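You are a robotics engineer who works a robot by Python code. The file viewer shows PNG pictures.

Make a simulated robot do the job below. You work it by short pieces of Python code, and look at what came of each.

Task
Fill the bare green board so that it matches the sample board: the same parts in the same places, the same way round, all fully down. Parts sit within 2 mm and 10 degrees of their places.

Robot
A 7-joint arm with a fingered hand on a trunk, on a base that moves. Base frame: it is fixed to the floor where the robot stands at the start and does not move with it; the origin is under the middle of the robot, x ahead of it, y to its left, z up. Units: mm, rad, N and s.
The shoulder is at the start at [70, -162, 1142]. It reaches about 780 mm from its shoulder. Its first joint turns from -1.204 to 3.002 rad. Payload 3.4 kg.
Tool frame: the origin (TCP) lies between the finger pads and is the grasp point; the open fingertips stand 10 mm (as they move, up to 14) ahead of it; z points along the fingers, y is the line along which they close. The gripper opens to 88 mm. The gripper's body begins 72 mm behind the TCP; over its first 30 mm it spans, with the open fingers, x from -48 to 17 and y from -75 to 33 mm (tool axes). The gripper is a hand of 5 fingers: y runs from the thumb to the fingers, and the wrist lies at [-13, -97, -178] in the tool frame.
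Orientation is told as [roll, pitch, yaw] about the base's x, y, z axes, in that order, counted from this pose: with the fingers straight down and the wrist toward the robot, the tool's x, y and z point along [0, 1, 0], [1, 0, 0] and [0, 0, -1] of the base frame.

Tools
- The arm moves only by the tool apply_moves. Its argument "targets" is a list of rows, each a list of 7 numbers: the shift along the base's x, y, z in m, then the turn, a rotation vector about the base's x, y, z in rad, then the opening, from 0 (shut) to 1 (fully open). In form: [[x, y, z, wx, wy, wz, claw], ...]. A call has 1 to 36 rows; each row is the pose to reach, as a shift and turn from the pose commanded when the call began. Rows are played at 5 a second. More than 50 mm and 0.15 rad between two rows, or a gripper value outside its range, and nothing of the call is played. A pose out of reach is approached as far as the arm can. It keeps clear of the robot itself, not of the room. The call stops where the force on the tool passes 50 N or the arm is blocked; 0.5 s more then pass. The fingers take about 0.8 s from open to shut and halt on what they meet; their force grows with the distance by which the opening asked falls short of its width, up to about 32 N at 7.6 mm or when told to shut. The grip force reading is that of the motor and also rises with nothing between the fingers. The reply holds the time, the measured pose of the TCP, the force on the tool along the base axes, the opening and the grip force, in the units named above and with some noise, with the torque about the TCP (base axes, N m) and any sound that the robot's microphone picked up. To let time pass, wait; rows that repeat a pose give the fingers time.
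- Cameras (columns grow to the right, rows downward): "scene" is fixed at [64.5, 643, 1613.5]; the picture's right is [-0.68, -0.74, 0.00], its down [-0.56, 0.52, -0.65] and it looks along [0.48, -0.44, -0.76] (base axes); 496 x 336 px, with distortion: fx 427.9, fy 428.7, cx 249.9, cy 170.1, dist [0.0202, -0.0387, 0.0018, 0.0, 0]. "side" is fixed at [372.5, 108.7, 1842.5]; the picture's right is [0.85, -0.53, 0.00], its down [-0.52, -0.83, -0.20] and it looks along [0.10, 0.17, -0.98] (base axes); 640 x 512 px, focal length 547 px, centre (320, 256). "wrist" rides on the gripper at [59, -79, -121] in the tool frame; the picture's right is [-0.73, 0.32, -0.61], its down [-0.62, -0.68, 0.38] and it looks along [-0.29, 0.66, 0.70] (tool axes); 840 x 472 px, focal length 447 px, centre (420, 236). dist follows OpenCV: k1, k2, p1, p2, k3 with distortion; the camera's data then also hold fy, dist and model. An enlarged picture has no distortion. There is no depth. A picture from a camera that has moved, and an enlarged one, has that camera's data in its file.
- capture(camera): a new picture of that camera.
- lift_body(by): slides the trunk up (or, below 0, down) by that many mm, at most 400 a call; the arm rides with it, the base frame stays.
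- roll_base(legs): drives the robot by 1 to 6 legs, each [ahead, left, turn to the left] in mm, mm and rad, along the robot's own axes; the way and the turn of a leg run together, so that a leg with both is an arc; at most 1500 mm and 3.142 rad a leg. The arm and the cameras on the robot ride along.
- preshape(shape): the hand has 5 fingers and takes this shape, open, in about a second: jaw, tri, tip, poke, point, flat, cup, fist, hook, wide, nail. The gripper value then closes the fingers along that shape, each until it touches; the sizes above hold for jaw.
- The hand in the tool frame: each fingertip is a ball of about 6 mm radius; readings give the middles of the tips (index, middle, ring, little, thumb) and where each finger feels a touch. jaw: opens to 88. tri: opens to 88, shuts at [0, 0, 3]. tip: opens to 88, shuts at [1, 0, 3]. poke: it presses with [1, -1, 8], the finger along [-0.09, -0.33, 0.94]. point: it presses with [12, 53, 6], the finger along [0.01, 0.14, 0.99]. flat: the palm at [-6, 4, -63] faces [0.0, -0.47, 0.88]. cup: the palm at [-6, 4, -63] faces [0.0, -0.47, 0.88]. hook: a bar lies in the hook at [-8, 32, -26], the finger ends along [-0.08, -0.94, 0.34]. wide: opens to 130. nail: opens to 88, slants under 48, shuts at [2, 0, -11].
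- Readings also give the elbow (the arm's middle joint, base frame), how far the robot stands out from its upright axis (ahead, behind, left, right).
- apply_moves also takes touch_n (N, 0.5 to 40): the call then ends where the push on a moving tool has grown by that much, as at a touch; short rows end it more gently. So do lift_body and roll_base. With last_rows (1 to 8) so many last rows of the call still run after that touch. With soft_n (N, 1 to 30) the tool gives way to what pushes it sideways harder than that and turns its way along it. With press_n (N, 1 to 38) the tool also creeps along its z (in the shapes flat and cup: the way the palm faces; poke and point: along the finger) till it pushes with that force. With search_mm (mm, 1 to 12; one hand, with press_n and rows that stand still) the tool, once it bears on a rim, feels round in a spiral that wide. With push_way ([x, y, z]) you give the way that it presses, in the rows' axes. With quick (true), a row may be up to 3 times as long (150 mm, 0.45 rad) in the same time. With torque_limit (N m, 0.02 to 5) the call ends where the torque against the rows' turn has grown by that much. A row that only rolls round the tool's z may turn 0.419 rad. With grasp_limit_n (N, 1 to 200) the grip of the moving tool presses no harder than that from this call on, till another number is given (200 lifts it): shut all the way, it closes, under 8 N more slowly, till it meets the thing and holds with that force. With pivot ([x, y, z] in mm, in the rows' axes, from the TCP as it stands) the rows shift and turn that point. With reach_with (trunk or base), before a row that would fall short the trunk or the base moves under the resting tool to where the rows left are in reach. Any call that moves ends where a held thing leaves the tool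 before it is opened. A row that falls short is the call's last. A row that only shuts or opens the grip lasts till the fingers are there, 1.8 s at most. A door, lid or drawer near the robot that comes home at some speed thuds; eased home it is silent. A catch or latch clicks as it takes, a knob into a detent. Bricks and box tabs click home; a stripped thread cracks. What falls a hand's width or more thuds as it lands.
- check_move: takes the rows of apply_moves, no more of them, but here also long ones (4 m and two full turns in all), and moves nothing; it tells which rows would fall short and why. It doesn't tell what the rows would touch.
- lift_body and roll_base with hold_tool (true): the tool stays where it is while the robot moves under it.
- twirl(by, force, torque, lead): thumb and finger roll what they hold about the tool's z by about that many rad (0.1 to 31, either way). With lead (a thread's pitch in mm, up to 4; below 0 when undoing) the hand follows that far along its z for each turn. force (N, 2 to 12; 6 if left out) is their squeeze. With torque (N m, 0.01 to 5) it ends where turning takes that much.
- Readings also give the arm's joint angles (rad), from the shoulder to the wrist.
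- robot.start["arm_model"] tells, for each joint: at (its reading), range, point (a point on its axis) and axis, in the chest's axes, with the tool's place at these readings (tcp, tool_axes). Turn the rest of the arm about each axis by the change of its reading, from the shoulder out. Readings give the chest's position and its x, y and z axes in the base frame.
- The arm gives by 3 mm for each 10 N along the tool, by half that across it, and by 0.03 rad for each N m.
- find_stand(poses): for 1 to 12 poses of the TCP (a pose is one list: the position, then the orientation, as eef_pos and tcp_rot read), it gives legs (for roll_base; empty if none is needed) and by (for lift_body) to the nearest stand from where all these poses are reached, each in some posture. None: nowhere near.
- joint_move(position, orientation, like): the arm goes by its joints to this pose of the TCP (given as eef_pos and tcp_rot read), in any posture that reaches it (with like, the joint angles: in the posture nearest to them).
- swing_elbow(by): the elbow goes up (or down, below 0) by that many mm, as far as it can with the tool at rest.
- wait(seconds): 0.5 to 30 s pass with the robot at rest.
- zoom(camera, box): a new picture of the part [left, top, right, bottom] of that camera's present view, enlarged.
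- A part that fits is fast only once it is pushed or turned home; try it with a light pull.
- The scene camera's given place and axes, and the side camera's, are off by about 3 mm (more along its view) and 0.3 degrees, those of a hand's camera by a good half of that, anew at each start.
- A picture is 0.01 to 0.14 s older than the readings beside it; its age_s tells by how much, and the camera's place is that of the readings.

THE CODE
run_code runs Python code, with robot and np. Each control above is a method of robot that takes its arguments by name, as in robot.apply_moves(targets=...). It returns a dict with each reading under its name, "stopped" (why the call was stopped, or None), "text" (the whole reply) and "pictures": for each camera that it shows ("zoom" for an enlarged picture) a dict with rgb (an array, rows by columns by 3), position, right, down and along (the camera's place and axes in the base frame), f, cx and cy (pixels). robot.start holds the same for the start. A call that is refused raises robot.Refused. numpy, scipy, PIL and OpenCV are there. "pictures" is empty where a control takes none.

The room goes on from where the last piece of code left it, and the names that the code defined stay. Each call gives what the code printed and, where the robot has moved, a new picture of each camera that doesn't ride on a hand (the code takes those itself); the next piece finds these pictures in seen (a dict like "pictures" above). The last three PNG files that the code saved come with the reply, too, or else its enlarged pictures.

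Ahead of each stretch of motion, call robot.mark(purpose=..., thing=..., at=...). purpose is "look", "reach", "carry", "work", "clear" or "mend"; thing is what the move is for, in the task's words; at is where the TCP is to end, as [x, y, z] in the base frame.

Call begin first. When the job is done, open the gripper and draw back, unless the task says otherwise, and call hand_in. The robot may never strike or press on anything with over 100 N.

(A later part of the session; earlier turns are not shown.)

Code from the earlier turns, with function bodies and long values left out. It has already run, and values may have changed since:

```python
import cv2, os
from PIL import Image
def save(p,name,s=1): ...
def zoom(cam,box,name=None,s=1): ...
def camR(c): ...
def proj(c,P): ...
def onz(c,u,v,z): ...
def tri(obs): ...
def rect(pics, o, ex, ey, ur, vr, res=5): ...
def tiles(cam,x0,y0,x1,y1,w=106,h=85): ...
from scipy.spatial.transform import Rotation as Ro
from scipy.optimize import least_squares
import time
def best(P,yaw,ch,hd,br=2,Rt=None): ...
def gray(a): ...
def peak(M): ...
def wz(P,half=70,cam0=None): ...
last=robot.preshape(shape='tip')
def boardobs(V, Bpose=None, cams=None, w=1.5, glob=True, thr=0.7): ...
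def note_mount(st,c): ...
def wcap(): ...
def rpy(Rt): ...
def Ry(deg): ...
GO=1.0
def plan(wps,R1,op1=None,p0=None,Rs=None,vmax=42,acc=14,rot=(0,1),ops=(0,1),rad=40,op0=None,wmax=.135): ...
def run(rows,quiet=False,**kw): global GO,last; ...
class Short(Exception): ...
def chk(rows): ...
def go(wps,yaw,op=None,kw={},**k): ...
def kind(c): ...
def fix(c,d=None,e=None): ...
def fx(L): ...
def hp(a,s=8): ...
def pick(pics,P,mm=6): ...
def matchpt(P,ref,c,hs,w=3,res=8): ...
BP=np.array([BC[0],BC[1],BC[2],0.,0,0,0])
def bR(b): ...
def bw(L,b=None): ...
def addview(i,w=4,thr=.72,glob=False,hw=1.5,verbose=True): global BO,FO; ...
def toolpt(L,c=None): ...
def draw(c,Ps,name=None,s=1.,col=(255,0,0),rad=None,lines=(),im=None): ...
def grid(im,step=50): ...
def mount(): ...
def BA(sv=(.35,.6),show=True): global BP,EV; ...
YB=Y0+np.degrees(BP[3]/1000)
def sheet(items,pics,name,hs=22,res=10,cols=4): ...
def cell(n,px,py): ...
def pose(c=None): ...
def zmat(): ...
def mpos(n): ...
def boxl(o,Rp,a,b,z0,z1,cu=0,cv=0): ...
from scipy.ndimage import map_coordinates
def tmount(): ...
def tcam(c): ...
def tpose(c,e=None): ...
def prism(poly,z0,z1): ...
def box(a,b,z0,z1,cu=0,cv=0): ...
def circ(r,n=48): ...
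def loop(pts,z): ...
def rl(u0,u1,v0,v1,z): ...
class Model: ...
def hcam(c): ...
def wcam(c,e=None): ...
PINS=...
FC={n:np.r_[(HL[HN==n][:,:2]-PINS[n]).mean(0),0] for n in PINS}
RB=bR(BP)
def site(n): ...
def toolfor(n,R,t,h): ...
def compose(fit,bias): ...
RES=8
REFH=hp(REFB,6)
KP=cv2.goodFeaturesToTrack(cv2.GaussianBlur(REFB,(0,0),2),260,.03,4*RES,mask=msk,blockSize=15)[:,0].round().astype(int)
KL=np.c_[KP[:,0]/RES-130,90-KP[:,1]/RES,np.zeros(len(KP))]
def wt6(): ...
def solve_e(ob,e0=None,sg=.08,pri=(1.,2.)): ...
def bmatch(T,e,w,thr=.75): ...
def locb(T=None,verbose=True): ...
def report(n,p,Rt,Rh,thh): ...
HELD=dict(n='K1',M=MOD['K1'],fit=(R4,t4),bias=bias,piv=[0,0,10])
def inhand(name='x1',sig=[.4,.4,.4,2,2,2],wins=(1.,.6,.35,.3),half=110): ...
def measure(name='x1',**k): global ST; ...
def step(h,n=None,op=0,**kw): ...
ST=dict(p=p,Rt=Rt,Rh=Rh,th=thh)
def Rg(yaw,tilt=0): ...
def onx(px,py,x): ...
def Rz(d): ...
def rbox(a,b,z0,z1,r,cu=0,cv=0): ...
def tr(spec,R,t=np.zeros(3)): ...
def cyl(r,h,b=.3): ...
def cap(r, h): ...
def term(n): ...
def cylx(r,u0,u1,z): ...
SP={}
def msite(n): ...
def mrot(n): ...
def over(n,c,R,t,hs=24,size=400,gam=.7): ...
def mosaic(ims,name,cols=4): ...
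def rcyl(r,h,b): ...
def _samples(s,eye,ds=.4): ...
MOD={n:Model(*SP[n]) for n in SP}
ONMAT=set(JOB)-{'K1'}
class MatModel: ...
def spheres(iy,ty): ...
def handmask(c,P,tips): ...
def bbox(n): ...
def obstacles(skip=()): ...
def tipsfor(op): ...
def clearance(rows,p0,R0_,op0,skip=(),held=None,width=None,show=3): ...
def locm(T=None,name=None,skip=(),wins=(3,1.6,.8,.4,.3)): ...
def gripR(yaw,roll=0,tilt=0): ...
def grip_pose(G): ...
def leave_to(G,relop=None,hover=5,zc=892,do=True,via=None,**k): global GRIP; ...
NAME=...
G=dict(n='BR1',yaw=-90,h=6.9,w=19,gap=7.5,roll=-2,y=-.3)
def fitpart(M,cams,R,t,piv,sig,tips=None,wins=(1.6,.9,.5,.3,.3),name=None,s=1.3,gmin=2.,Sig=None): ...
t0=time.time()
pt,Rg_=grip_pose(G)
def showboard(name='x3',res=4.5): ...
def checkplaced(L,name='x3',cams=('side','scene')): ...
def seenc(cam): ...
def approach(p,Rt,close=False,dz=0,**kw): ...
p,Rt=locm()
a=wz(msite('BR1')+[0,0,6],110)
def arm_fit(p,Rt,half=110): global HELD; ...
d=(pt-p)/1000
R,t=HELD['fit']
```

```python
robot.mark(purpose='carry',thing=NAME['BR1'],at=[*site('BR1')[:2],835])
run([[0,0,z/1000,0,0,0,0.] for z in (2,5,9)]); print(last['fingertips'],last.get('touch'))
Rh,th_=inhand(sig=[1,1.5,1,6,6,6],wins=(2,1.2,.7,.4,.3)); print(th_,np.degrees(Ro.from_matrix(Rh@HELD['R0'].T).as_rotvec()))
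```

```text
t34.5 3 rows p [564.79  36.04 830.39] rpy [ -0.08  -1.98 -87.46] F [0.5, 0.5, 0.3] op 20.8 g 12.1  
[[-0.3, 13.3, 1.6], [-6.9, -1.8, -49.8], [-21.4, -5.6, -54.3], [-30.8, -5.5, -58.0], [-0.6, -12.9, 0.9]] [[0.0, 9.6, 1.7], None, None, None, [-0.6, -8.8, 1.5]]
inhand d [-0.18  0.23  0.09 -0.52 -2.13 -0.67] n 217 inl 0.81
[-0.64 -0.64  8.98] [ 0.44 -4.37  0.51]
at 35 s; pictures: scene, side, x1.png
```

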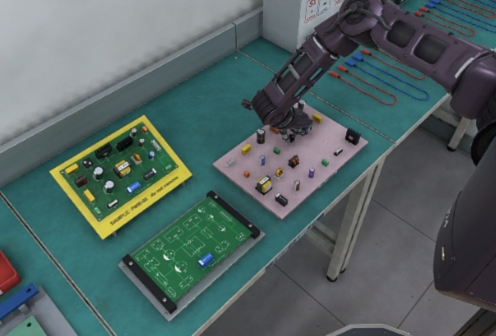

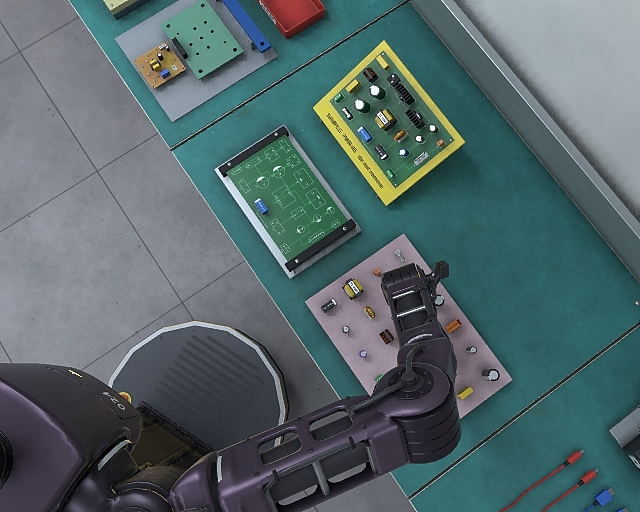

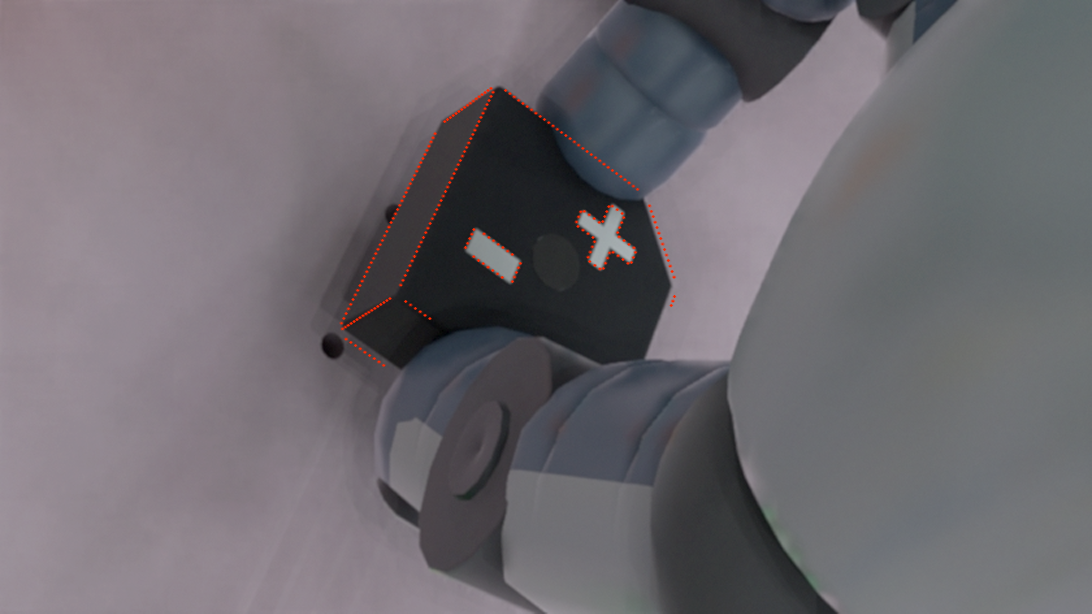

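```python
class Learned:
    def __init__(s,M,img,R,t,tips,gth=3.,nmax=900):
        c=hcam(img); im=cv2.GaussianBlur(np.sqrt(c['rgb'].astype(np.float32)+4)*16,(0,0),1.1)
        gx=cv2.Sobel(im,cv2.CV_32F,1,0)/8; gy=cv2.Sobel(im,cv2.CV_32F,0,1)/8
        A=(gx*gx).sum(-1);B=(gx*gy).sum(-1);C=(gy*gy).sum(-1); mag=np.sqrt(.5*(A+C+np.sqrt((A-C)**2+4*B*B)))
        A,B,C=[cv2.GaussianBlur(x,(0,0),1.5) for x in(A,B,C)]; an=.5*np.arctan2(2*B,A-C); coh=np.sqrt((A-C)**2+4*B*B)/(A+C+1e-6)
        y,x=np.nonzero((mag>gth)&(coh>.88)); nx,ny=np.cos(an[y,x]),np.sin(an[y,x]); g=[map_coordinates(mag,[y+k*ny,x+k*nx],order=1) for k in(-1,0,1)]
        k=(g[1]>=g[0])&(g[1]>g[2]); d=.5*(g[0]-g[2])/np.minimum(g[0]-2*g[1]+g[2],-1e-6); uv=np.c_[x+.5+d*nx,y+.5+d*ny][k]; nr=np.c_[nx,ny][k]; gm=g[1][k]
        eye=R.T@(c['position']-t); Rc=camR(c)@R; dr=np.c_[(uv-[c['cx'],c['cy']])/c['f'],np.ones(len(uv))]@Rc; dr/=np.linalg.norm(dr,axis=1)[:,None]
        def cast(ex_):
            best=np.full(len(uv),np.inf); mid=best.copy()
            for eq in M.eq:
                a=eq[:,:3]@eye+eq[:,3]-ex_; b=dr@eq[:,:3].T; tt=-a/np.where(np.abs(b)<1e-9,1e-9,b); lo=np.where(b<0,tt,-1e9).max(1); hi=np.where(b>=0,tt,1e9).min(1); k=(hi>lo)&(lo<best); best[k]=lo[k]; mid[k]=(lo+hi)[k]/2
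            return best,mid
        t0_,_=cast(0); _,t1_=cast(.3); dep=np.where(np.isfinite(t0_),t0_,t1_); k=np.isfinite(dep); P=eye+dr[k]*dep[k,None]; D=np.c_[-nr[k,1],nr[k,0],0*nr[k,0]]@Rc; gm=gm[k]
        k=~handmask(c,P@R.T+t,tips); P,D,gm=P[k],D[k],gm[k]
        # thin out evenly
        for cell_ in(.3,.45,.6,.8):
            o=np.argsort(-gm); _,i=np.unique(np.floor(P[o]/cell_),axis=0,return_index=True); i=o[i]
            if len(i)<=nmax: break
        s.P,s.D=P[i],D[i]
    def samples(s,eye): return s.P,s.D,np.zeros(len(s.P),int)
_hm2=handmask
def handmask(c,P,tips):
    return _hm2(c,P,tips)|(np.linalg.norm(P-tips[0],axis=1)<6.3)
def inhand(name='x1',sig=[.5,.5,.5,2,2,2],coarse=(1.2,.7,.4),cs=[1,1.5,1,4,4,4]):
    H=HELD; R,t=H['fit']; piv=np.array(H['piv'],float); a=wz(toolpt(t+R@np.array([0,0,bbox(H['n'])[1][2]*.5])),H['half']); H['img']=a; C=[hcam(a)]; tips=last['fingertips']
    cands=[(R,t)]
    if coarse: cands.append(fitpart(H['M'],C,R,t,piv,cs,tips,wins=coarse)[:2])
    # also a plain shift search with the learned edges
    im=cv2.GaussianBlur(np.sqrt(a['rgb'].astype(np.float32)+4)*16,(0,0),1.5); gx=cv2.Sobel(im,cv2.CV_32F,1,0)/8; gy=cv2.Sobel(im,cv2.CV_32F,0,1)/8
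    Pw=H['L'].P@R.T+t; k=~handmask(None,Pw,tips); Pw=Pw[k]; uv=proj(C[0],Pw); tg=proj(C[0],Pw+.1*H['L'].D[k]@R.T)-uv; tg/=np.linalg.norm(tg,axis=1)[:,None]; pm=a['f']/np.median((Pw-C[0]['position'])@C[0]['along']); rr=int(3.5*pm); best=(-1,0,0)
    for dx in range(-rr,rr+1,2):
        for dy in range(-rr,rr+1,2):
            X=np.clip((uv[:,0]+dx).astype(int),0,839);Y=np.clip((uv[:,1]+dy).astype(int),0,471); sc=np.minimum(np.linalg.norm(gx[Y,X]*tg[:,1:]-gy[Y,X]*tg[:,:1],axis=1),6).mean()
            if sc>best[0]: best=(sc,dx,dy)
    cands.append((R,t+(best[1]*C[0]['right']+best[2]*C[0]['down'])/pm)); out=[]
    al=(t+R@piv-C[0]['position']); al/=np.linalg.norm(al)
    for Rc,tc in cands:
        tc=tc-al*(al@(tc+Rc@piv-t-R@piv)-H.get('dal',lambda d:0)(tc+Rc@piv-t-R@piv))
        R2,t2,i=fitpart(H['L'],C,Rc,tc,piv,[.5,.5,.5,4,4,4],tips,wins=(.6,.4,.25,.2),name='ret',s=1.2); out.append((i['inl']*i['n'],R2,t2,i))
    sc,R2,t2,i=max(out,key=lambda o:o[0]); H['fit']=(R2,t2)
    if name: Image.fromarray(i['im'][0]).save(name+'.png')
    print('inhand moved',t2+R2@piv-t-R@piv,'piv',t2+R2@piv,'turned since mat',np.degrees(Ro.from_matrix(R2@H['R0'].T).as_rotvec()),'n',i['n'],'inl %.2f'%i['inl'],[int(o[0]) for o in out],'sd',i['sd']); return R2,t2
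def arm_fit(p,Rt,half=110,a=None,tips=None):
    global HELD
    n=GRIP['n']; R,t=Rt.T@mrot(n),Rt.T@(msite(n)-p); piv=[*GRIP.get('at',(0,0)),GRIP['h']]; a=a or wz(msite(n)+[0,0,bbox(n)[1][2]*.5],half); tips=tips or last['fingertips']
    R1,t1,i=fitpart(MOD[n],[hcam(a)],R,t,piv,[.4,.4,.4,.05,.05,.05],tips,wins=(.8,.5,.35,.3),name='x2',s=1); print('model vs map',i['d'][:3],'n',i['n'],'inl %.2f'%i['inl'])
    t=(t+t1)/2
    HELD=dict(n=n,M=MOD[n],L=Learned(MOD[n],a,R,t,tips),fit=(R,t),piv=piv,w=GRIP['w'],R0=R,t0=t,half=half,pre=a); return R,t
old=HELD['fit']; R,t=arm_fit(p,Rt,a=a,tips=[[0.1,18.8,3.1],0,0,0,[-0.3,-20.3,3.7]]); print(t,len(HELD['L'].P))
HELD['fit']=(R,t-Rt.T@d*1000); inhand();
```

```text
model vs map [0.13 0.07 0.02] n 262 inl 0.58
[ 0.24 -1.49 10.79] 646
inhand moved [-0.25  0.07 -0.04] piv [ 0.12 -0.2   2.37] turned since mat [-1.06 -1.4  -0.14] n 384 inl 0.93 [355, 356, 355] sd [0.14 0.22 0.32 0.58 0.39 0.24]
at 35 s; pictures: x2.png, x1.png
```

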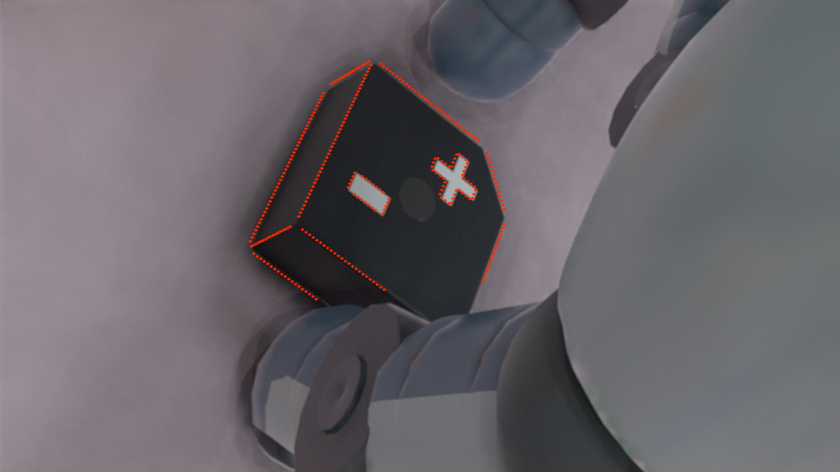

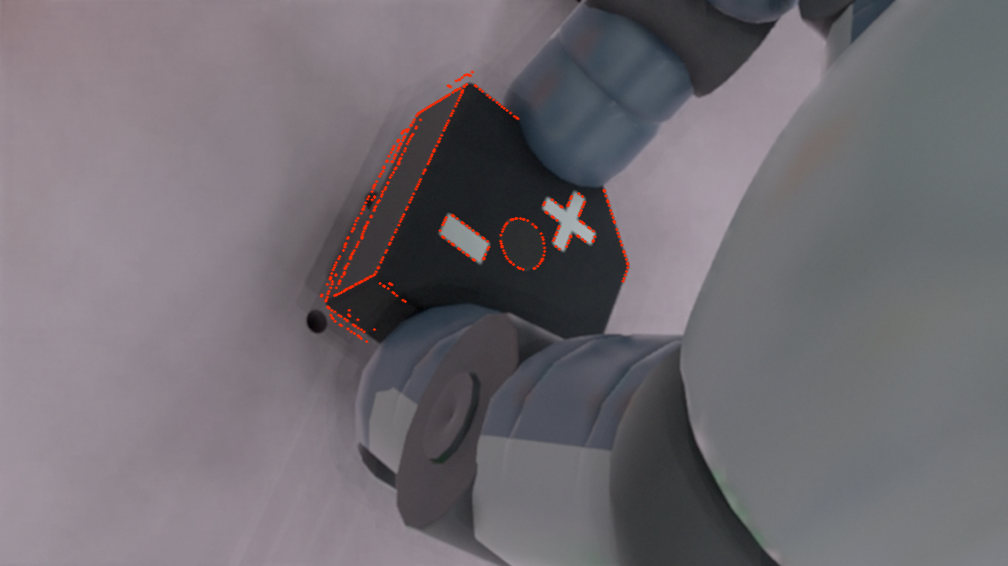

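```python
def measure(name='x1',**k):
    global ST
    e,p,Rt,T=locb(); Rh,th_=inhand(name,**k); d,a,tp=report(HELD['n'],p,Rt,Rh,th_); ST=dict(p=p,Rt=Rt,Rh=Rh,th=th_,d=d,a=a,e=e,T=T,tp=tp); return ST
def nowpose():
    p,Rt=pose(); return (p+np.array(last['eef_pos']))/2,Rt
def carry(hover=9,zc=None,do=True,via=None,start=None,pre=(),**k):
    n=HELD['n']; Rh,th_=HELD['fit']; pt,Rt=toolfor(n,Rh,th_,hover); p0,R0_=start or nowpose(); zc=zc or 872+th_[2]
    rows=plan([np.r_[p0[:2],zc]]+(via or [])+[np.r_[pt[:2],zc+4],pt],Rt,0,p0=p0,Rs=R0_,op0=0,rot=k.pop('rot',(.1,.88)),rad=k.pop('rad',40),**k)
    chk(rows); cl=clearance(rows,p0,R0_,0,skip=(n,),held=(n,Rh,th_),width=HELD['w']-3); print(len(rows),'rows to',pt,np.degrees(rpy(Rt)))
    if not do: return rows
    assert cl>1
    robot.mark(purpose='carry',thing=NAME[n],at=[float(x) for x in pt-[0,0,hover]]); run(rows); ONMAT.discard(n)
carry(hover=10); print(last['joint angles'],last['fingertips']); measure();
```

```text
clear [('D5@mat', (8.1, 1)), ('CN1@mat', (25.3, 1)), ('C9@mat', (32.1, 7))]
29 rows to [538.79 470.16 844.26] [ 1.33 -0.88 92.4 ]
t40.4 29 rows p [541.74 431.63 886.47] rpy [ 1.85 -1.01 89.88] F [-0.2, -0.5, 0.8] op 1.7 g 0.0 STOP stopped in row 28: the held thing left the tool; the commanded pose is now the measured one
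[1.381, 0.361, -1.82, 1.047, 2.033, -0.649, -0.693] [[0.6, 8.5, 3.7], [-7.3, -2.7, -40.0], [-20.8, -6.0, -46.9], [-31.4, -6.7, -52.4], [0.5, -5.7, 1.6]]
locb n 99 in 99 med 0.020 true-read [-0.13 -0.34 -0.73] sd [0.1  0.1  0.04]
inhand moved [0.3  0.01 0.11] piv [ 0.41 -0.19  2.48] turned since mat [-0.06 -1.77 -2.75] n 82 inl 0.88 [54, 72, 19] sd [0.22 0.43 0.44 3.29 3.02 1.64]
BR1 base off(u,v,h) [39.03  0.63 51.38] rot [-0.17 -0.84 -0.  ] pin tips mean [39.08  0.62 47.38] max xy 39.09
at 40 s; pictures: scene, side, x1.png
```

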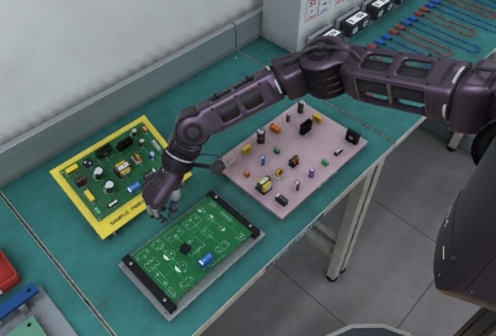

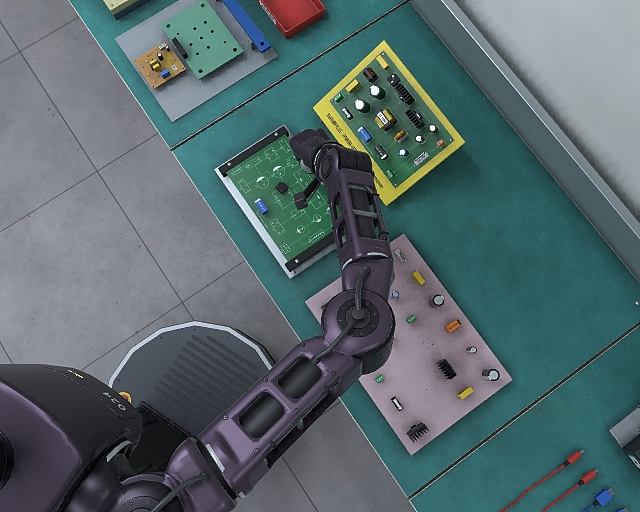

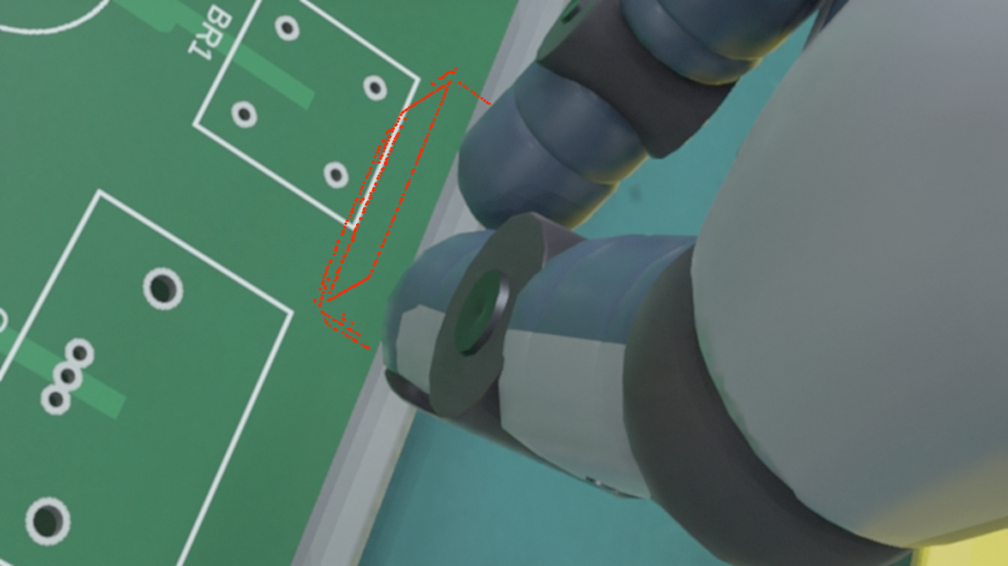

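```python
print(last['text'])
s1=zoom('side',[262,172,302,204],'x1',1.3); s2=zoom('scene',[165,234,207,262],'x2',1.8); c=wcap(); save(c,'w1.png')
```

```text
time_s: 40.4
eef_pos: [542.8, 430.9, 886.2]
tcp_rot: [0.033, -0.017, 1.566]
ft_force: [-0.2, -0.5, 0.8]
moment: [0.03, -0.02, 0.01]
opening: 1.7
grasp_force: 0.0
shape: tip
fingertips: [[0.6, 8.5, 3.7], [-7.3, -2.7, -40.0], [-20.8, -6.0, -46.9], [-31.4, -6.7, -52.4], [0.5, -5.7, 1.6]]
joint angles: [1.381, 0.361, -1.82, 1.047, 2.033, -0.649, -0.693]
elbow: [433.9, 122.0, 1154.9]
joints allow a turn about the tool's z of: [0.175, -0.524]
trunk travel left (down, up): [-700.0, 240.0]
robot x, y, heading: [-0.3, 185.9, 0.446]
stands out: [651.0, 261.0, 261.0, 320.0]
chest position: [3.0, 184.4, 1218.7]
chest axes: [[0.9027, 0.4303, -0.0007], [-0.4303, 0.9027, 0.0026], [0.0017, -0.0021, 1.0]]
stopped in row 28: the held thing left the tool; the commanded pose is now the measured one
at 40 s; pictures: x1.png, x2.png, w1.png
```

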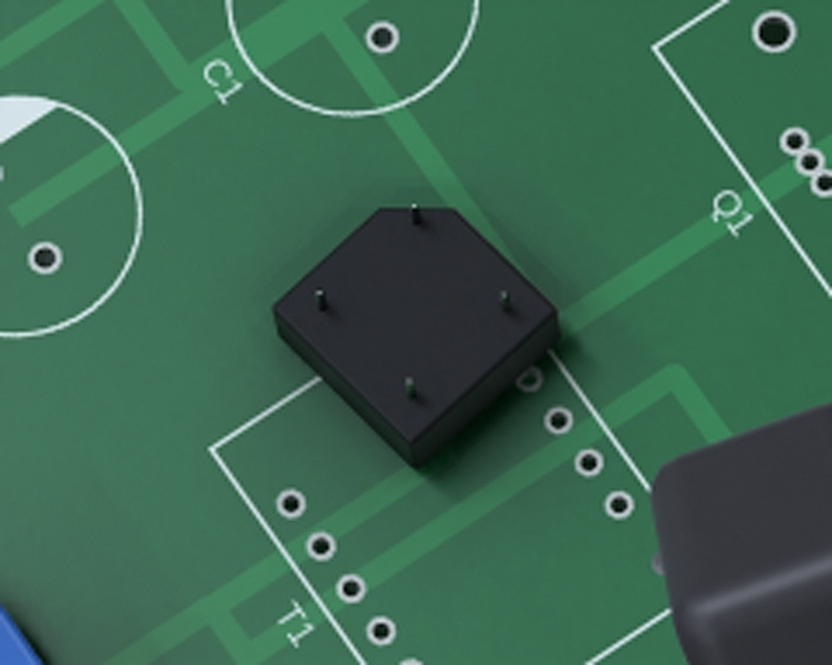

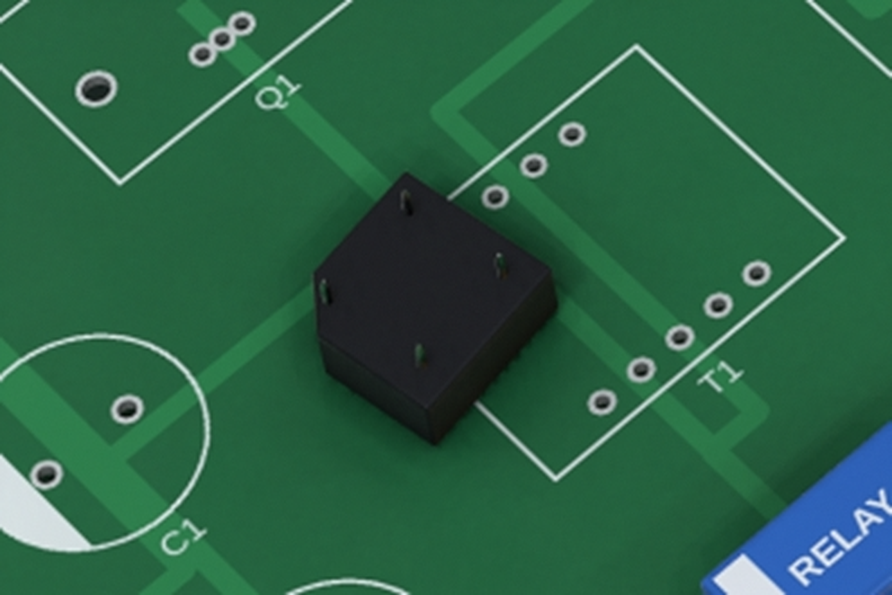

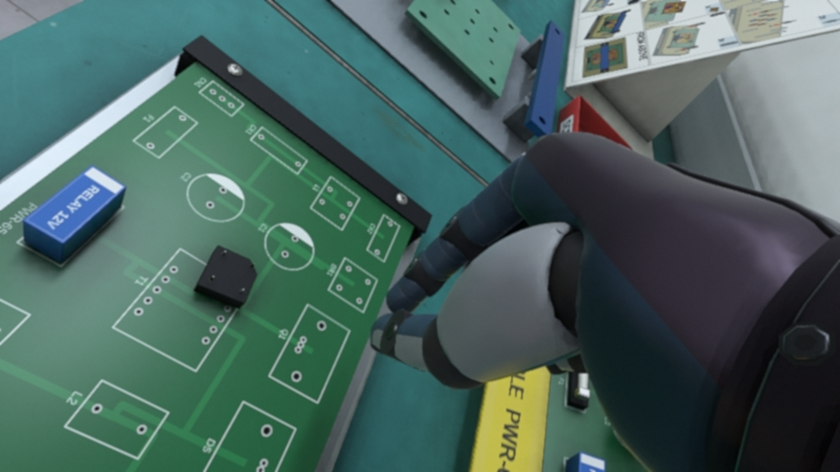

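```python
SP['BR1']=([prism([(-9.4,-9.4),(9.4,-9.4),(9.4,9.4),(-4.6,9.4),(-9.4,4.6)],0,7.9)],SP['BR1'][1],[]); MOD['BR1']=Model(*SP['BR1'])
e,p,Rt,T=locb(); f1,f2=fix(s1),fix(s2)
for a_,b_ in [((321,289),(419,343)),((415,204),(323,279)),((505,292),(405,190)),((410,377),(500,253))]:
    P,er=tri([(f1,a_[0]/1.3,a_[1]/1.3),(f2,b_[0]/1.8,b_[1]/1.8)]); print('pin tip',RB.T@(P-bw([0,0,0])),np.round(er,2))
cen=onz(f1,412/1.3,305/1.3,BP[2]+7.9); cen[2]=BP[2]+7.9
Rf=RB@Rz(11)@Ro.from_rotvec(np.pi*np.array([-1,1,0])/2**.5).as_matrix()
wv=wz(cen,70); R,t,i=fitpart(MOD['BR1'],[f1,f2],Rf,cen,[0,0,4],[2,2,2,1,1,8],wins=(1.5,1,.6,.4)); print(i)
Rb,tb=R,t; print(RB.T@(t-bw([0,0,0])),np.degrees(Ro.from_matrix(R@Rf.T).as_rotvec()))
mosaic([over('BR1',c,R,t,20,400) for c in(f1,f2,fix(wv,e=e))],'x1',3)
ch=np.array([2,186,1219.]); hd=.446
print('tilt ',np.arange(-60,51,10))
for y in (0,20,40,60,80,104):
    print('%4d'%y,' '.join('%4d'%(100*best(t,0,ch,hd,3,gripR(y,0,k))[1]) for k in range(-60,51,10)))
print('at site');
for y in (2.7,92.7): print('%4d'%y,' '.join('%4d'%(100*best(site('BR1')+[0,0,9],0,ch,hd,3,gripR(y,0,k))[1]) for k in range(-60,51,10)))
```

```text
locb n 99 in 99 med 0.020 true-read [-0.13 -0.34 -0.73] sd [0.1  0.1  0.04]
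pin tip [-28.88  -5.58  11.43] [0.37 0.37]
pin tip [-30.85   6.28  11.5 ] [0.2 0.2]
pin tip [-18.97   8.27  11.6 ] [0.28 0.28]
pin tip [-17.07  -3.63  11.65] [0.41 0.41]
{'d': array([-0.08, -0.27, -0.67,  0.36, -1.1 , -1.28]), 'sd': array([0.04, 0.03, 0.08, 0.54, 0.36, 0.23]), 'n': 584, 'inl': 0.7243150684931506}
[-23.87   1.07   7.23] [ 0.36 -1.1  -1.28]
tilt  [-60 -50 -40 -30 -20 -10   0  10  20  30  40  50]
   0 -100 -100 -100    3   15   21   28   32   38   42   49   69
  20 -100   -4    6   14   23   31   39   49   61   74   91   96
  40   -1    5   14   22   32   43   56   69   83   91   92   89
  60    1   11   23   35   49   62   74   83   84   83   70   51
  80   33   35   42   57   69   79   81   78   70   48 -100 -100
 104   81   77   83   87   84   80   72   53 -100 -100 -100 -100
at site
   2 -100 -100 -100 -100 -100   23   36   45   53   63   71   77
  92   66   69   70   70   68   63   53 -100 -100 -100 -100 -100
at 40 s; pictures: x1.png
```

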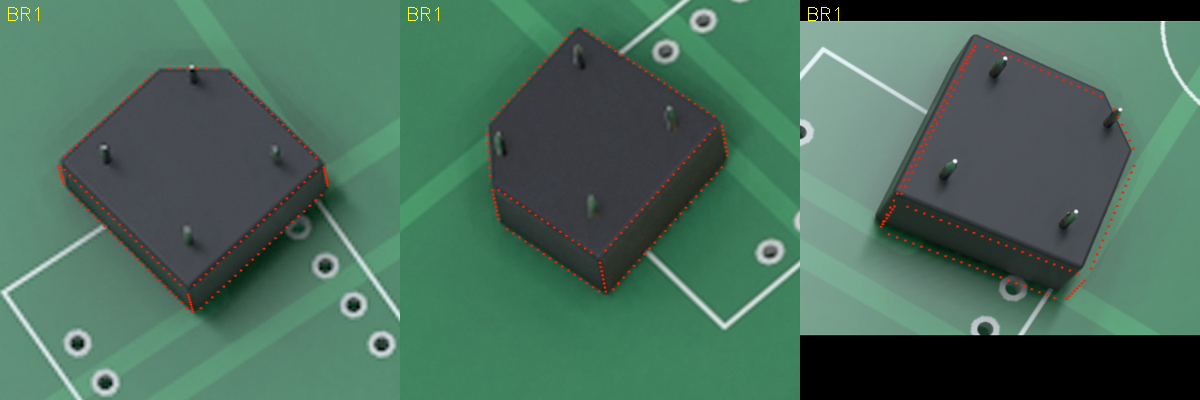

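```python
def boardshift(c,e=None):
    f=fix(c,e=e); W=bw(KL); uv=proj(f,W); h,w=c['rgb'].shape[:2]; dep=(W-f['position'])@f['along']; mg=np.minimum(uv,np.array([w,h])-uv).min(-1)*dep/f['f']; out=[]; hh=int(2.25*RES)
    for k in np.where(mg>3.5)[0]:
        a=REFH[KP[k,1]-hh:KP[k,1]+hh,KP[k,0]-hh:KP[k,0]+hh]; H=2.25+2+2
        b=hp(gray(rect([f],W[k],RB[:,0],RB[:,1],[-H,H-1e-6],[-H+1e-6,H],RES)),6)[2*RES:-2*RES,2*RES:-2*RES]; x,y,s=peak(cv2.matchTemplate(b,a,cv2.TM_CCOEFF_NORMED))
        if s>.8: out.append([x/RES-2,2-y/RES])
    return len(out),np.median(out,0) if out else None
print(boardshift(s1),boardshift(s2),boardshift(wv,e))
for cam,b in(('side',[222,130,328,215]),('side',[250,185,356,270]),('scene',[125,250,207,305]),('scene',[180,200,262,255])): print(cam,boardshift(zoom(cam,b)))
R,t,i=fitpart(MOD['BR1'],[f1,f2,fix(wv,e=e)],Rb,tb+[0,0,.67],[0,0,4],[2,2,2,1,1,8],wins=(1.5,1,.6,.4)); print(i,RB.T@(t-bw([0,0,0])))
mosaic([over('BR1',c,R,t,20,400) for c in(f1,f2,fix(wv,e=e))],'x1',3)
```

```text
(15, array([0.05, 0.07])) (20, array([-0.1 ,  0.06])) (2, array([0.05, 0.03]))
side (89, array([-0.01,  0.01]))
side (75, array([0.01, 0.02]))
scene (53, array([ 0.01, -0.04]))
scene (78, array([-0.01,  0.02]))
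{'d': array([-0.65,  0.24,  0.44,  0.16,  0.07,  0.01]), 'sd': array([0.03, 0.03, 0.07, 0.41, 0.3 , 0.22]), 'n': 761, 'inl': 0.6044678055190539} [-24.14   0.43   8.34]
at 40 s; pictures: x1.png
```

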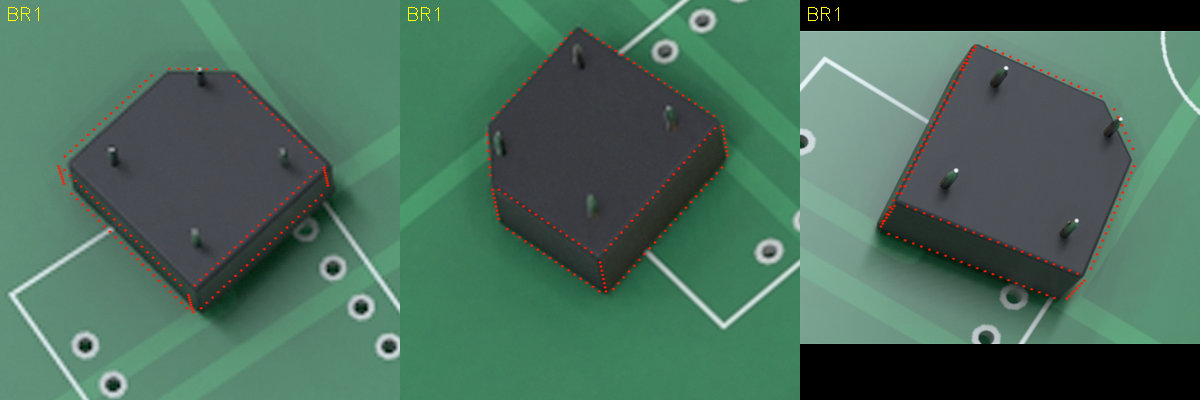

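```python
EXTRA=np.array([[62,-87,-129,21],[30,-85,-135,14],[-2,-20,-92,22],[-28,-15,-88,21],[-8,-55,-125,33],[-13,-97,-178,48]])
def lowclear(p,Rt,op,skipn=0):
    S,ni=spheres(*tipsfor(op)); S=np.r_[S,EXTRA]; W=S[:,:3]@Rt.T+p; L=(W-bw([0,0,0]))@RB; h=L[:,2]-S[:,3]; tip=np.abs(S[:,2])<12
    out={'tips':h[tip].min(),'curled':h[-60:-6].min(),'rest':h[:-60][~tip[:-60]].min(),'body':h[-6:].round(0).tolist(),'camuv':L[-6,:2].round(0).tolist()}
    for nm,R,o,lo,hi in obstacles(['BR1']):
        q=(W-o)@R; d=(np.linalg.norm(np.maximum(np.maximum(lo-q,q-hi),0),axis=1)-S[:,3]).min()
        if d<25: out[nm]=d
    return {k:(round(float(v),1) if np.isscalar(v) else v) for k,v in out.items()}
PCT=np.array([.2,-.8,2.6])
cb=tb.copy(); cb[2]=BP[2]+6.2; yb=YB+9.7+90
Rt1=gripR(yb,0,-50); pg=cb-Rt1@PCT; print(lowclear(pg,Rt1,.33))
for yaw,tl,loc,h in((70,35,[10,0,0],7),(70,-57,[10,0,0],9.5),(60,-57,[10,0,0],9.5),(YB,33,FC['BR1'],6)):
    Rt_=gripR(yaw,0,tl); pp=bw(loc)+[0,0,h]-Rt_@PCT; print(yaw,tl,lowclear(pp,Rt_,.3),best(pp,0,ch,hd,3,Rt_)[1])
p0,R0_=p,Rt
rows=plan([pg+[0,0,35],pg+[0,0,12]],Rt1,.34,p0=p0,Rs=R0_,op0=0,rot=(0,.75),ops=(0,.5),rad=25); print(len(rows),chk(rows))
robot.mark(purpose='mend',thing=NAME['BR1'],at=[float(x) for x in pg]); run(rows); print(last['fingertips'],last['joint angles'])
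def fixedviews(P,hs=(24,19),hc=(24,16)):
    out=[]
    for cam,(hw,hh) in(('side',hs),('scene',hc)):
        u,v=proj(fix(seenc(cam)),P); out.append(fix(zoom(cam,[int(u-hw),int(v-hh),int(u+hw),int(v+hh)])))
    return out
F=fixedviews(cb); wv=wz(cb,100); save(F[0],'x1.png',1.2); save(F[1],'x2.png',1.5); save(wv,'x3.png')
```

```text
{'tips': -0.3, 'curled': 24.4, 'rest': 8.5, 'body': [22.0, 58.0, 47.0, 65.0, 62.0, 84.0], 'camuv': [85.0, -123.0], 'K1': 14.7}
70 35 {'tips': 0.3, 'curled': 7.6, 'rest': 12.0, 'body': [129.0, 123.0, 61.0, 44.0, 74.0, 99.0], 'camuv': [99.0, -10.0]} 0.605721804375944
70 -57 {'tips': 2.9, 'curled': 25.2, 'rest': 10.2, 'body': [8.0, 45.0, 41.0, 61.0, 53.0, 71.0], 'camuv': [34.0, -166.0], 'K1': 12.4} 0.14363711345736263
60 -57 {'tips': 2.9, 'curled': 25.2, 'rest': 10.2, 'body': [8.0, 45.0, 41.0, 61.0, 53.0, 71.0], 'camuv': [5.0, -168.0], 'K1': 10.3} 0.0028339255327853863
2.7083855708114024 33 {'tips': -0.6, 'curled': 8.4, 'rest': 11.3, 'body': [129.0, 124.0, 62.0, 46.0, 76.0, 102.0], 'camuv': [-37.0, -36.0]} 0.6523962003173871
10 every row is in reach
fingertips at the last pose, as now bent (base frame): [[490.0, 445.0, 842.0], [464.0, 428.0, 876.0], [469.0, 426.0, 891.0], [471.0, 426.0, 902.0], [492.0, 431.0, 844.0]]
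t43.4 10 rows p [488.09 437.88 845.  ] rpy [-49.98   0.19 102.42] F [0.2, -0.2, 0.8] op 29.6 g 0.0  
[[-0.1, 21.0, 3.0], [-6.7, -3.3, -39.6], [-20.8, -6.0, -46.9], [-31.4, -6.7, -52.4], [-0.3, -22.6, 1.7]] [1.098, 0.464, -1.803, 1.667, -0.094, -0.735, 0.431]
at 43 s; pictures: scene, side, x1.png, x2.png, x3.png
```

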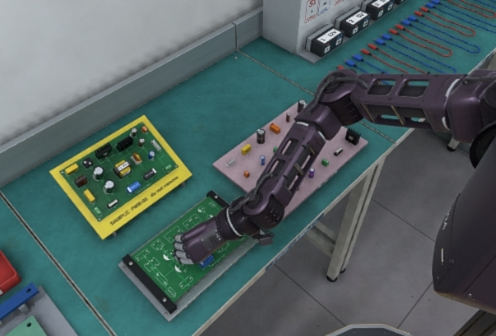

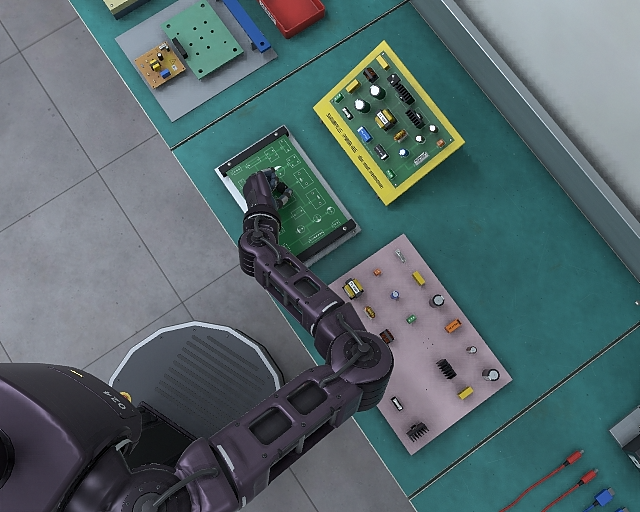

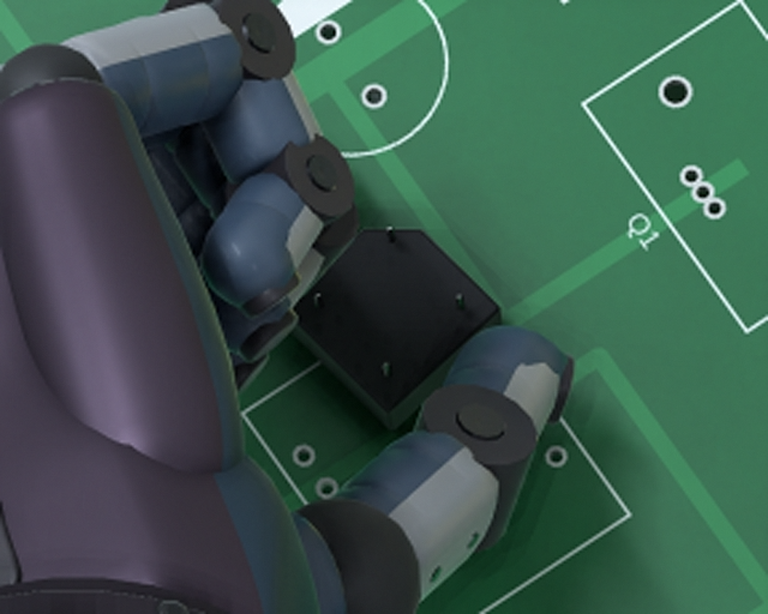

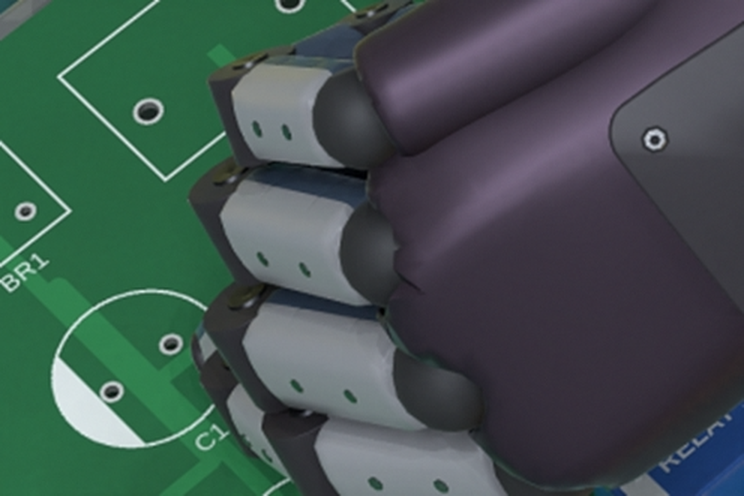

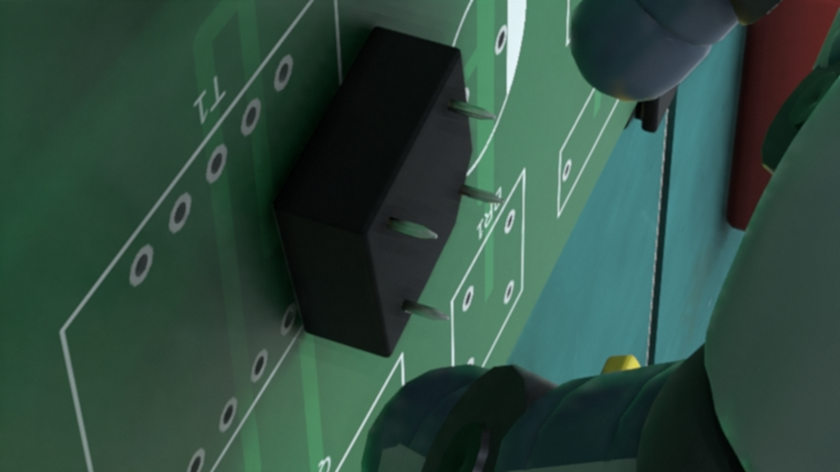

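```python
e,p,Rt,T=locb()
SP['BR1']=(SP['BR1'][0]+[prism(circ(.5,8)+q,-2.5,0) for q in PINS['BR1']],SP['BR1'][1],[]); MOD['BR1']=Model(*SP['BR1'])
W1=wcam(wv,e)
R,t,i=fitpart(MOD['BR1'],[F[0],W1],Rb,tb+[0,0,.7],[0,0,4],[2,2,.3,.3,.3,5],last['fingertips'],wins=(1.5,1,.6,.4)); print(i,RB.T@(t-bw([0,0,0])))
Rb,tb=R,t; mosaic([over('BR1',c,R,t,20,500) for c in(F[0],W1)],'x1',2)
print('part centre in tool',Rt.T@(tb+Rb@[0,0,4]-p),'axes in tool',(Rt.T@Rb).round(3))
```

```text
locb n 61 in 59 med 0.015 true-read [ 0.73  0.2  -0.13] sd [0.05 0.04 0.03]
{'d': array([-0.98,  0.07,  0.35, -0.03,  0.17,  0.26]), 'sd': array([0.03, 0.05, 0.04, 0.21, 0.21, 0.22]), 'n': 766, 'inl': 0.6161879895561357} [-24.     0.11   8.28]
part centre in tool [11.78 -3.63 10.23] axes in tool [[ 0.66  0.    0.76]
 [-0.    1.    0.  ]
 [-0.76 -0.01  0.66]]
at 43 s; pictures: x1.png
```

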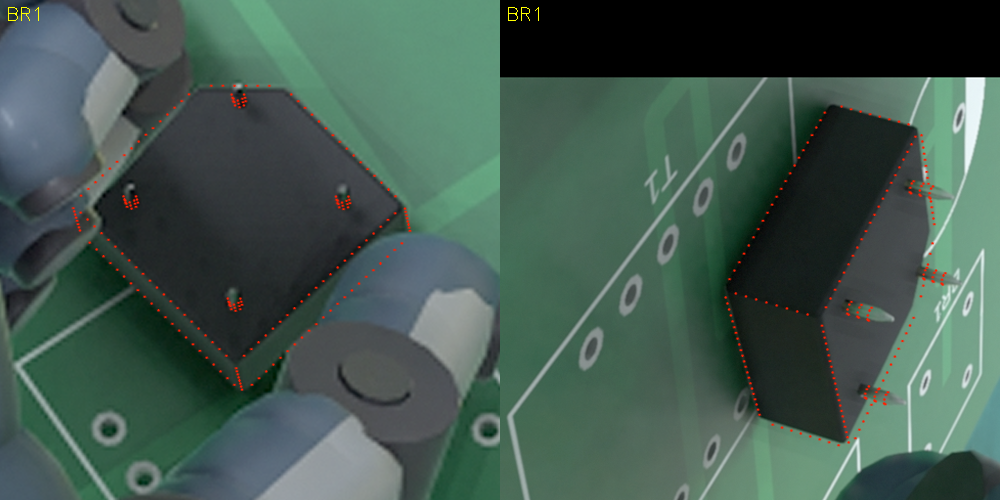

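```python
cb=tb+Rb@[0,0,4]; cb[2]=BP[2]+5.2; Rt1=Rt; pg=cb-Rt1@np.array([.2,-.5,2.6]); d=(pg-p)/1000; print(d*1000)
run([[d[0]*.7,d[1]*.7,d[2]*.3,0,0,0,GO],[d[0],d[1],d[2]*.65,0,0,0,GO],[d[0],d[1],d[2],0,0,0,GO]],touch_n=4)
print(last['fingertips'],last.get('touch')); e,p,Rt,T=locb()
def tipsh(p,Rt): return (p+np.array(last['fingertips'])[[0,4]]@Rt.T-tb)@Rb
print('tips in part',tipsh(p,Rt)); pre=wz(cb,100); save(pre,'x1.png',1.2)
```

```text
[ -0.88  -3.42 -12.85]
t44.5 3 rows p [488.77 433.36 832.72] rpy [-50.07  -0.03 102.45] F [-0.1, 1.1, 3.1] op 29.7 g 0.0  
[[-0.1, 21.0, 3.0], [-6.7, -3.3, -39.6], [-20.8, -6.0, -46.9], [-31.4, -6.7, -52.4], [-0.3, -22.6, 1.7]] [[1.8, 23.4, 10.1], None, None, None, [2.2, -25.1, 9.2]]
locb n 40 in 40 med 0.014 true-read [-1.19  0.54  0.31] sd [0.06 0.05 0.04]
tips in part [[ -0.1   20.84   2.13]
 [  0.93 -22.75   1.05]]
at 44 s; pictures: scene, side, x1.png
```

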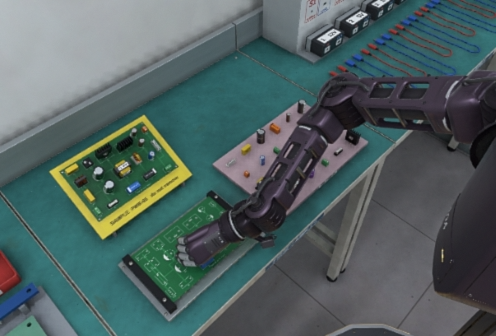

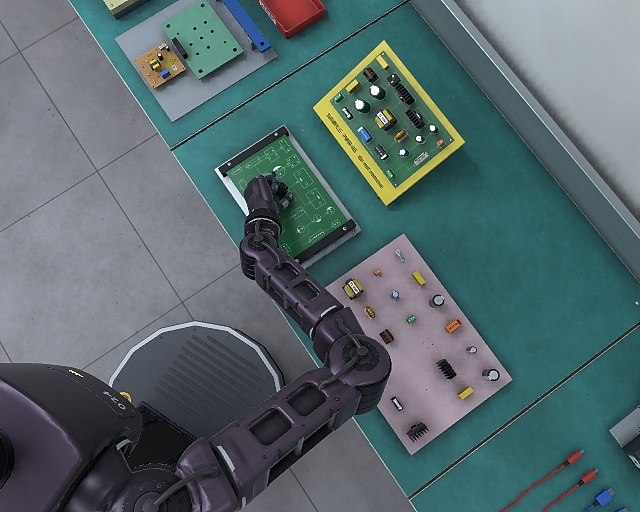

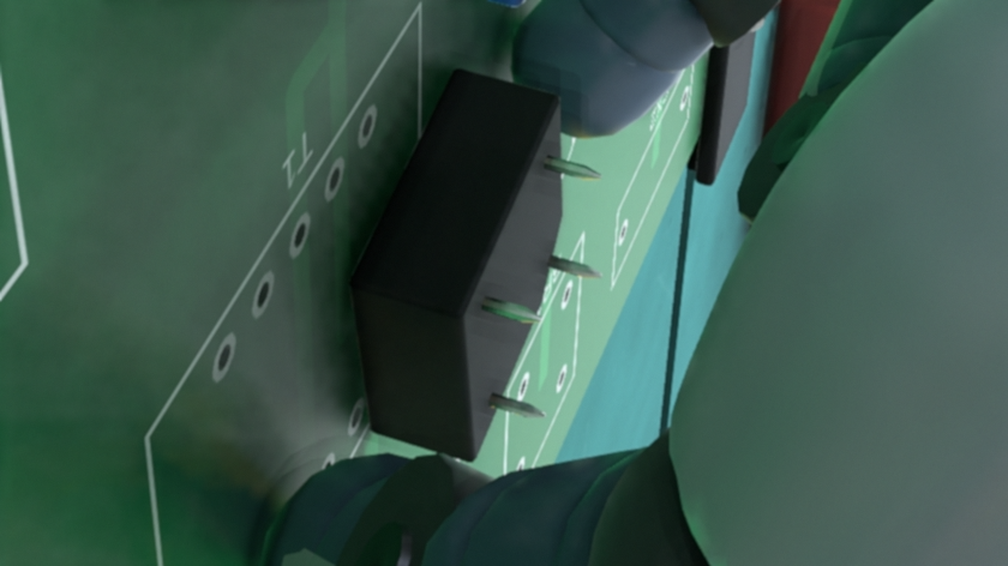

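```python
HELD=dict(n='BR1',M=MOD['BR1'],L=Learned(MOD['BR1'],pre,Rt.T@Rb,Rt.T@(tb-p),last['fingertips']),fit=(Rt.T@Rb,Rt.T@(tb-p)),piv=[0,0,2.],w=19,R0=Rt.T@Rb,half=100)
run([[0,0,-.0008,0,0,0,.25],[0,0,-.0012,0,0,0,0],[0,0,-.0012,0,0,0,0]],grasp_limit_n=6); print(last['fingertips'],last.get('touch'))
e,p,Rt,T=locb(); Rh,th_=inhand(); print('tips in part',(np.array(last['fingertips'])[[0,4]]-th_)@Rh,'part h',(p+Rt@th_)[2]-BP[2])
```

```text
t45.6 3 rows p [487.34 432.11 832.75] rpy [-50.08   0.1  102.2 ] F [-0.6, -3.1, 5.3] op 25.8 g 6.0  
[[-0.3, 14.4, 1.1], [-7.3, -3.2, -46.9], [-21.6, -6.9, -52.3], [-29.7, -7.7, -57.2], [-0.3, -18.4, 2.0]] [[2.2, 15.9, 9.6], None, None, None, [2.2, -21.2, 9.5]]
locb n 40 in 40 med 0.016 true-read [ 0.57 -0.03 -0.42] sd [0.06 0.05 0.04]
inhand moved [-0.7  -1.36  0.1 ] piv [-0.86 -1.21  3.03] turned since mat [-1.19 -0.03 -0.72] n 619 inl 0.90 [296, 512, 556] sd [0.15 0.22 0.32 0.33 0.24 0.25]
tips in part [[  1.39  15.66   1.26]
 [  1.63 -17.15   1.65]] part h 8.060613987401894
at 46 s; pictures: scene, side, x1.png
```

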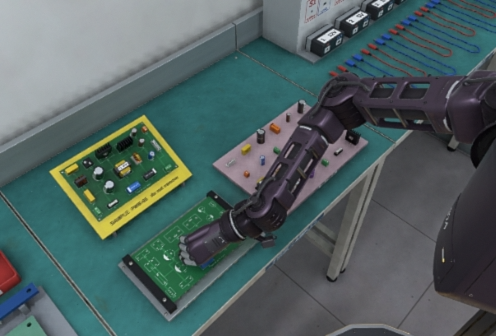

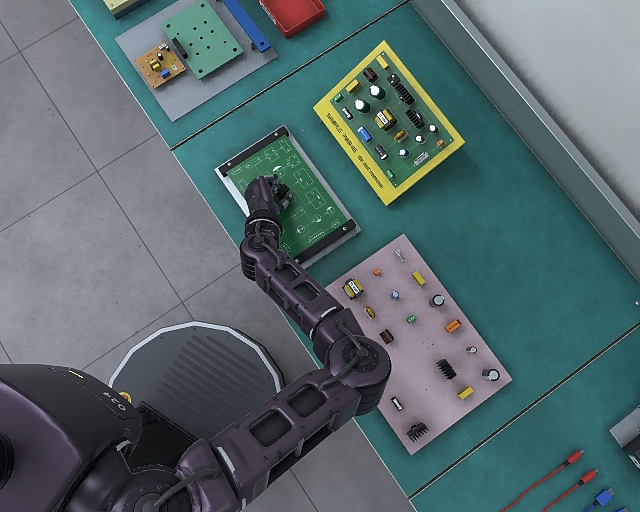

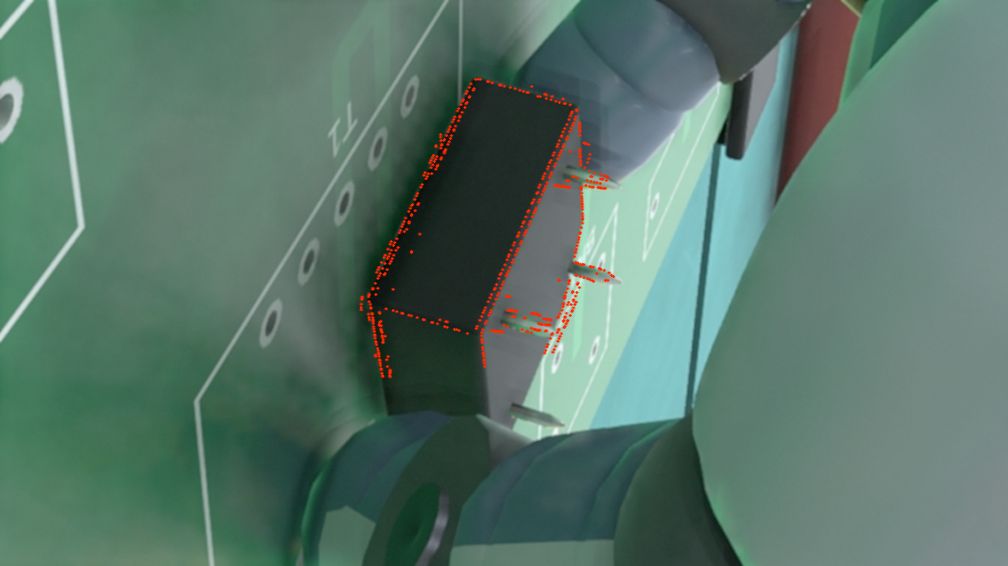

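```python
run([[0,0,0,0,0,0,0],[0,0,0,0,0,0,0]],grasp_limit_n=10); print(last['fingertips'],last.get('touch'))
e,p,Rt,T=locb(); Rh,th_=inhand(); print('tips in part',(np.array(last['fingertips'])[[0,4]]-th_)@Rh,'part h',(p+Rt@th_)[2]-BP[2])
```

```text
t46.5 2 rows p [488.43 431.45 832.58] rpy [-50.19   0.19 102.08] F [-0.8, -5.1, 6.2] op 22.8 g 10.3  
[[0.9, 9.9, 1.0], [-7.0, -2.4, -48.8], [-21.2, -5.2, -54.3], [-31.1, -4.6, -59.8], [0.0, -18.1, 1.6]] [[1.7, 9.0, 6.6], None, None, None, [2.1, -19.9, 8.1]]
locb n 40 in 40 med 0.015 true-read [-0.28 -0.15 -0.08] sd [0.06 0.05 0.04]
inhand moved [-0.02 -1.6   0.91] piv [-0.88 -2.81  3.94] turned since mat [-3.34  0.15 -2.34] n 456 inl 0.74 [188, 319, 336] sd [0.17 0.25 0.36 0.53 0.29 0.32]
tips in part [[  2.43  12.93   1.54]
 [  3.48 -15.06   1.  ]] part h 7.671524994295396
at 46 s; pictures: scene, side, x1.png
```

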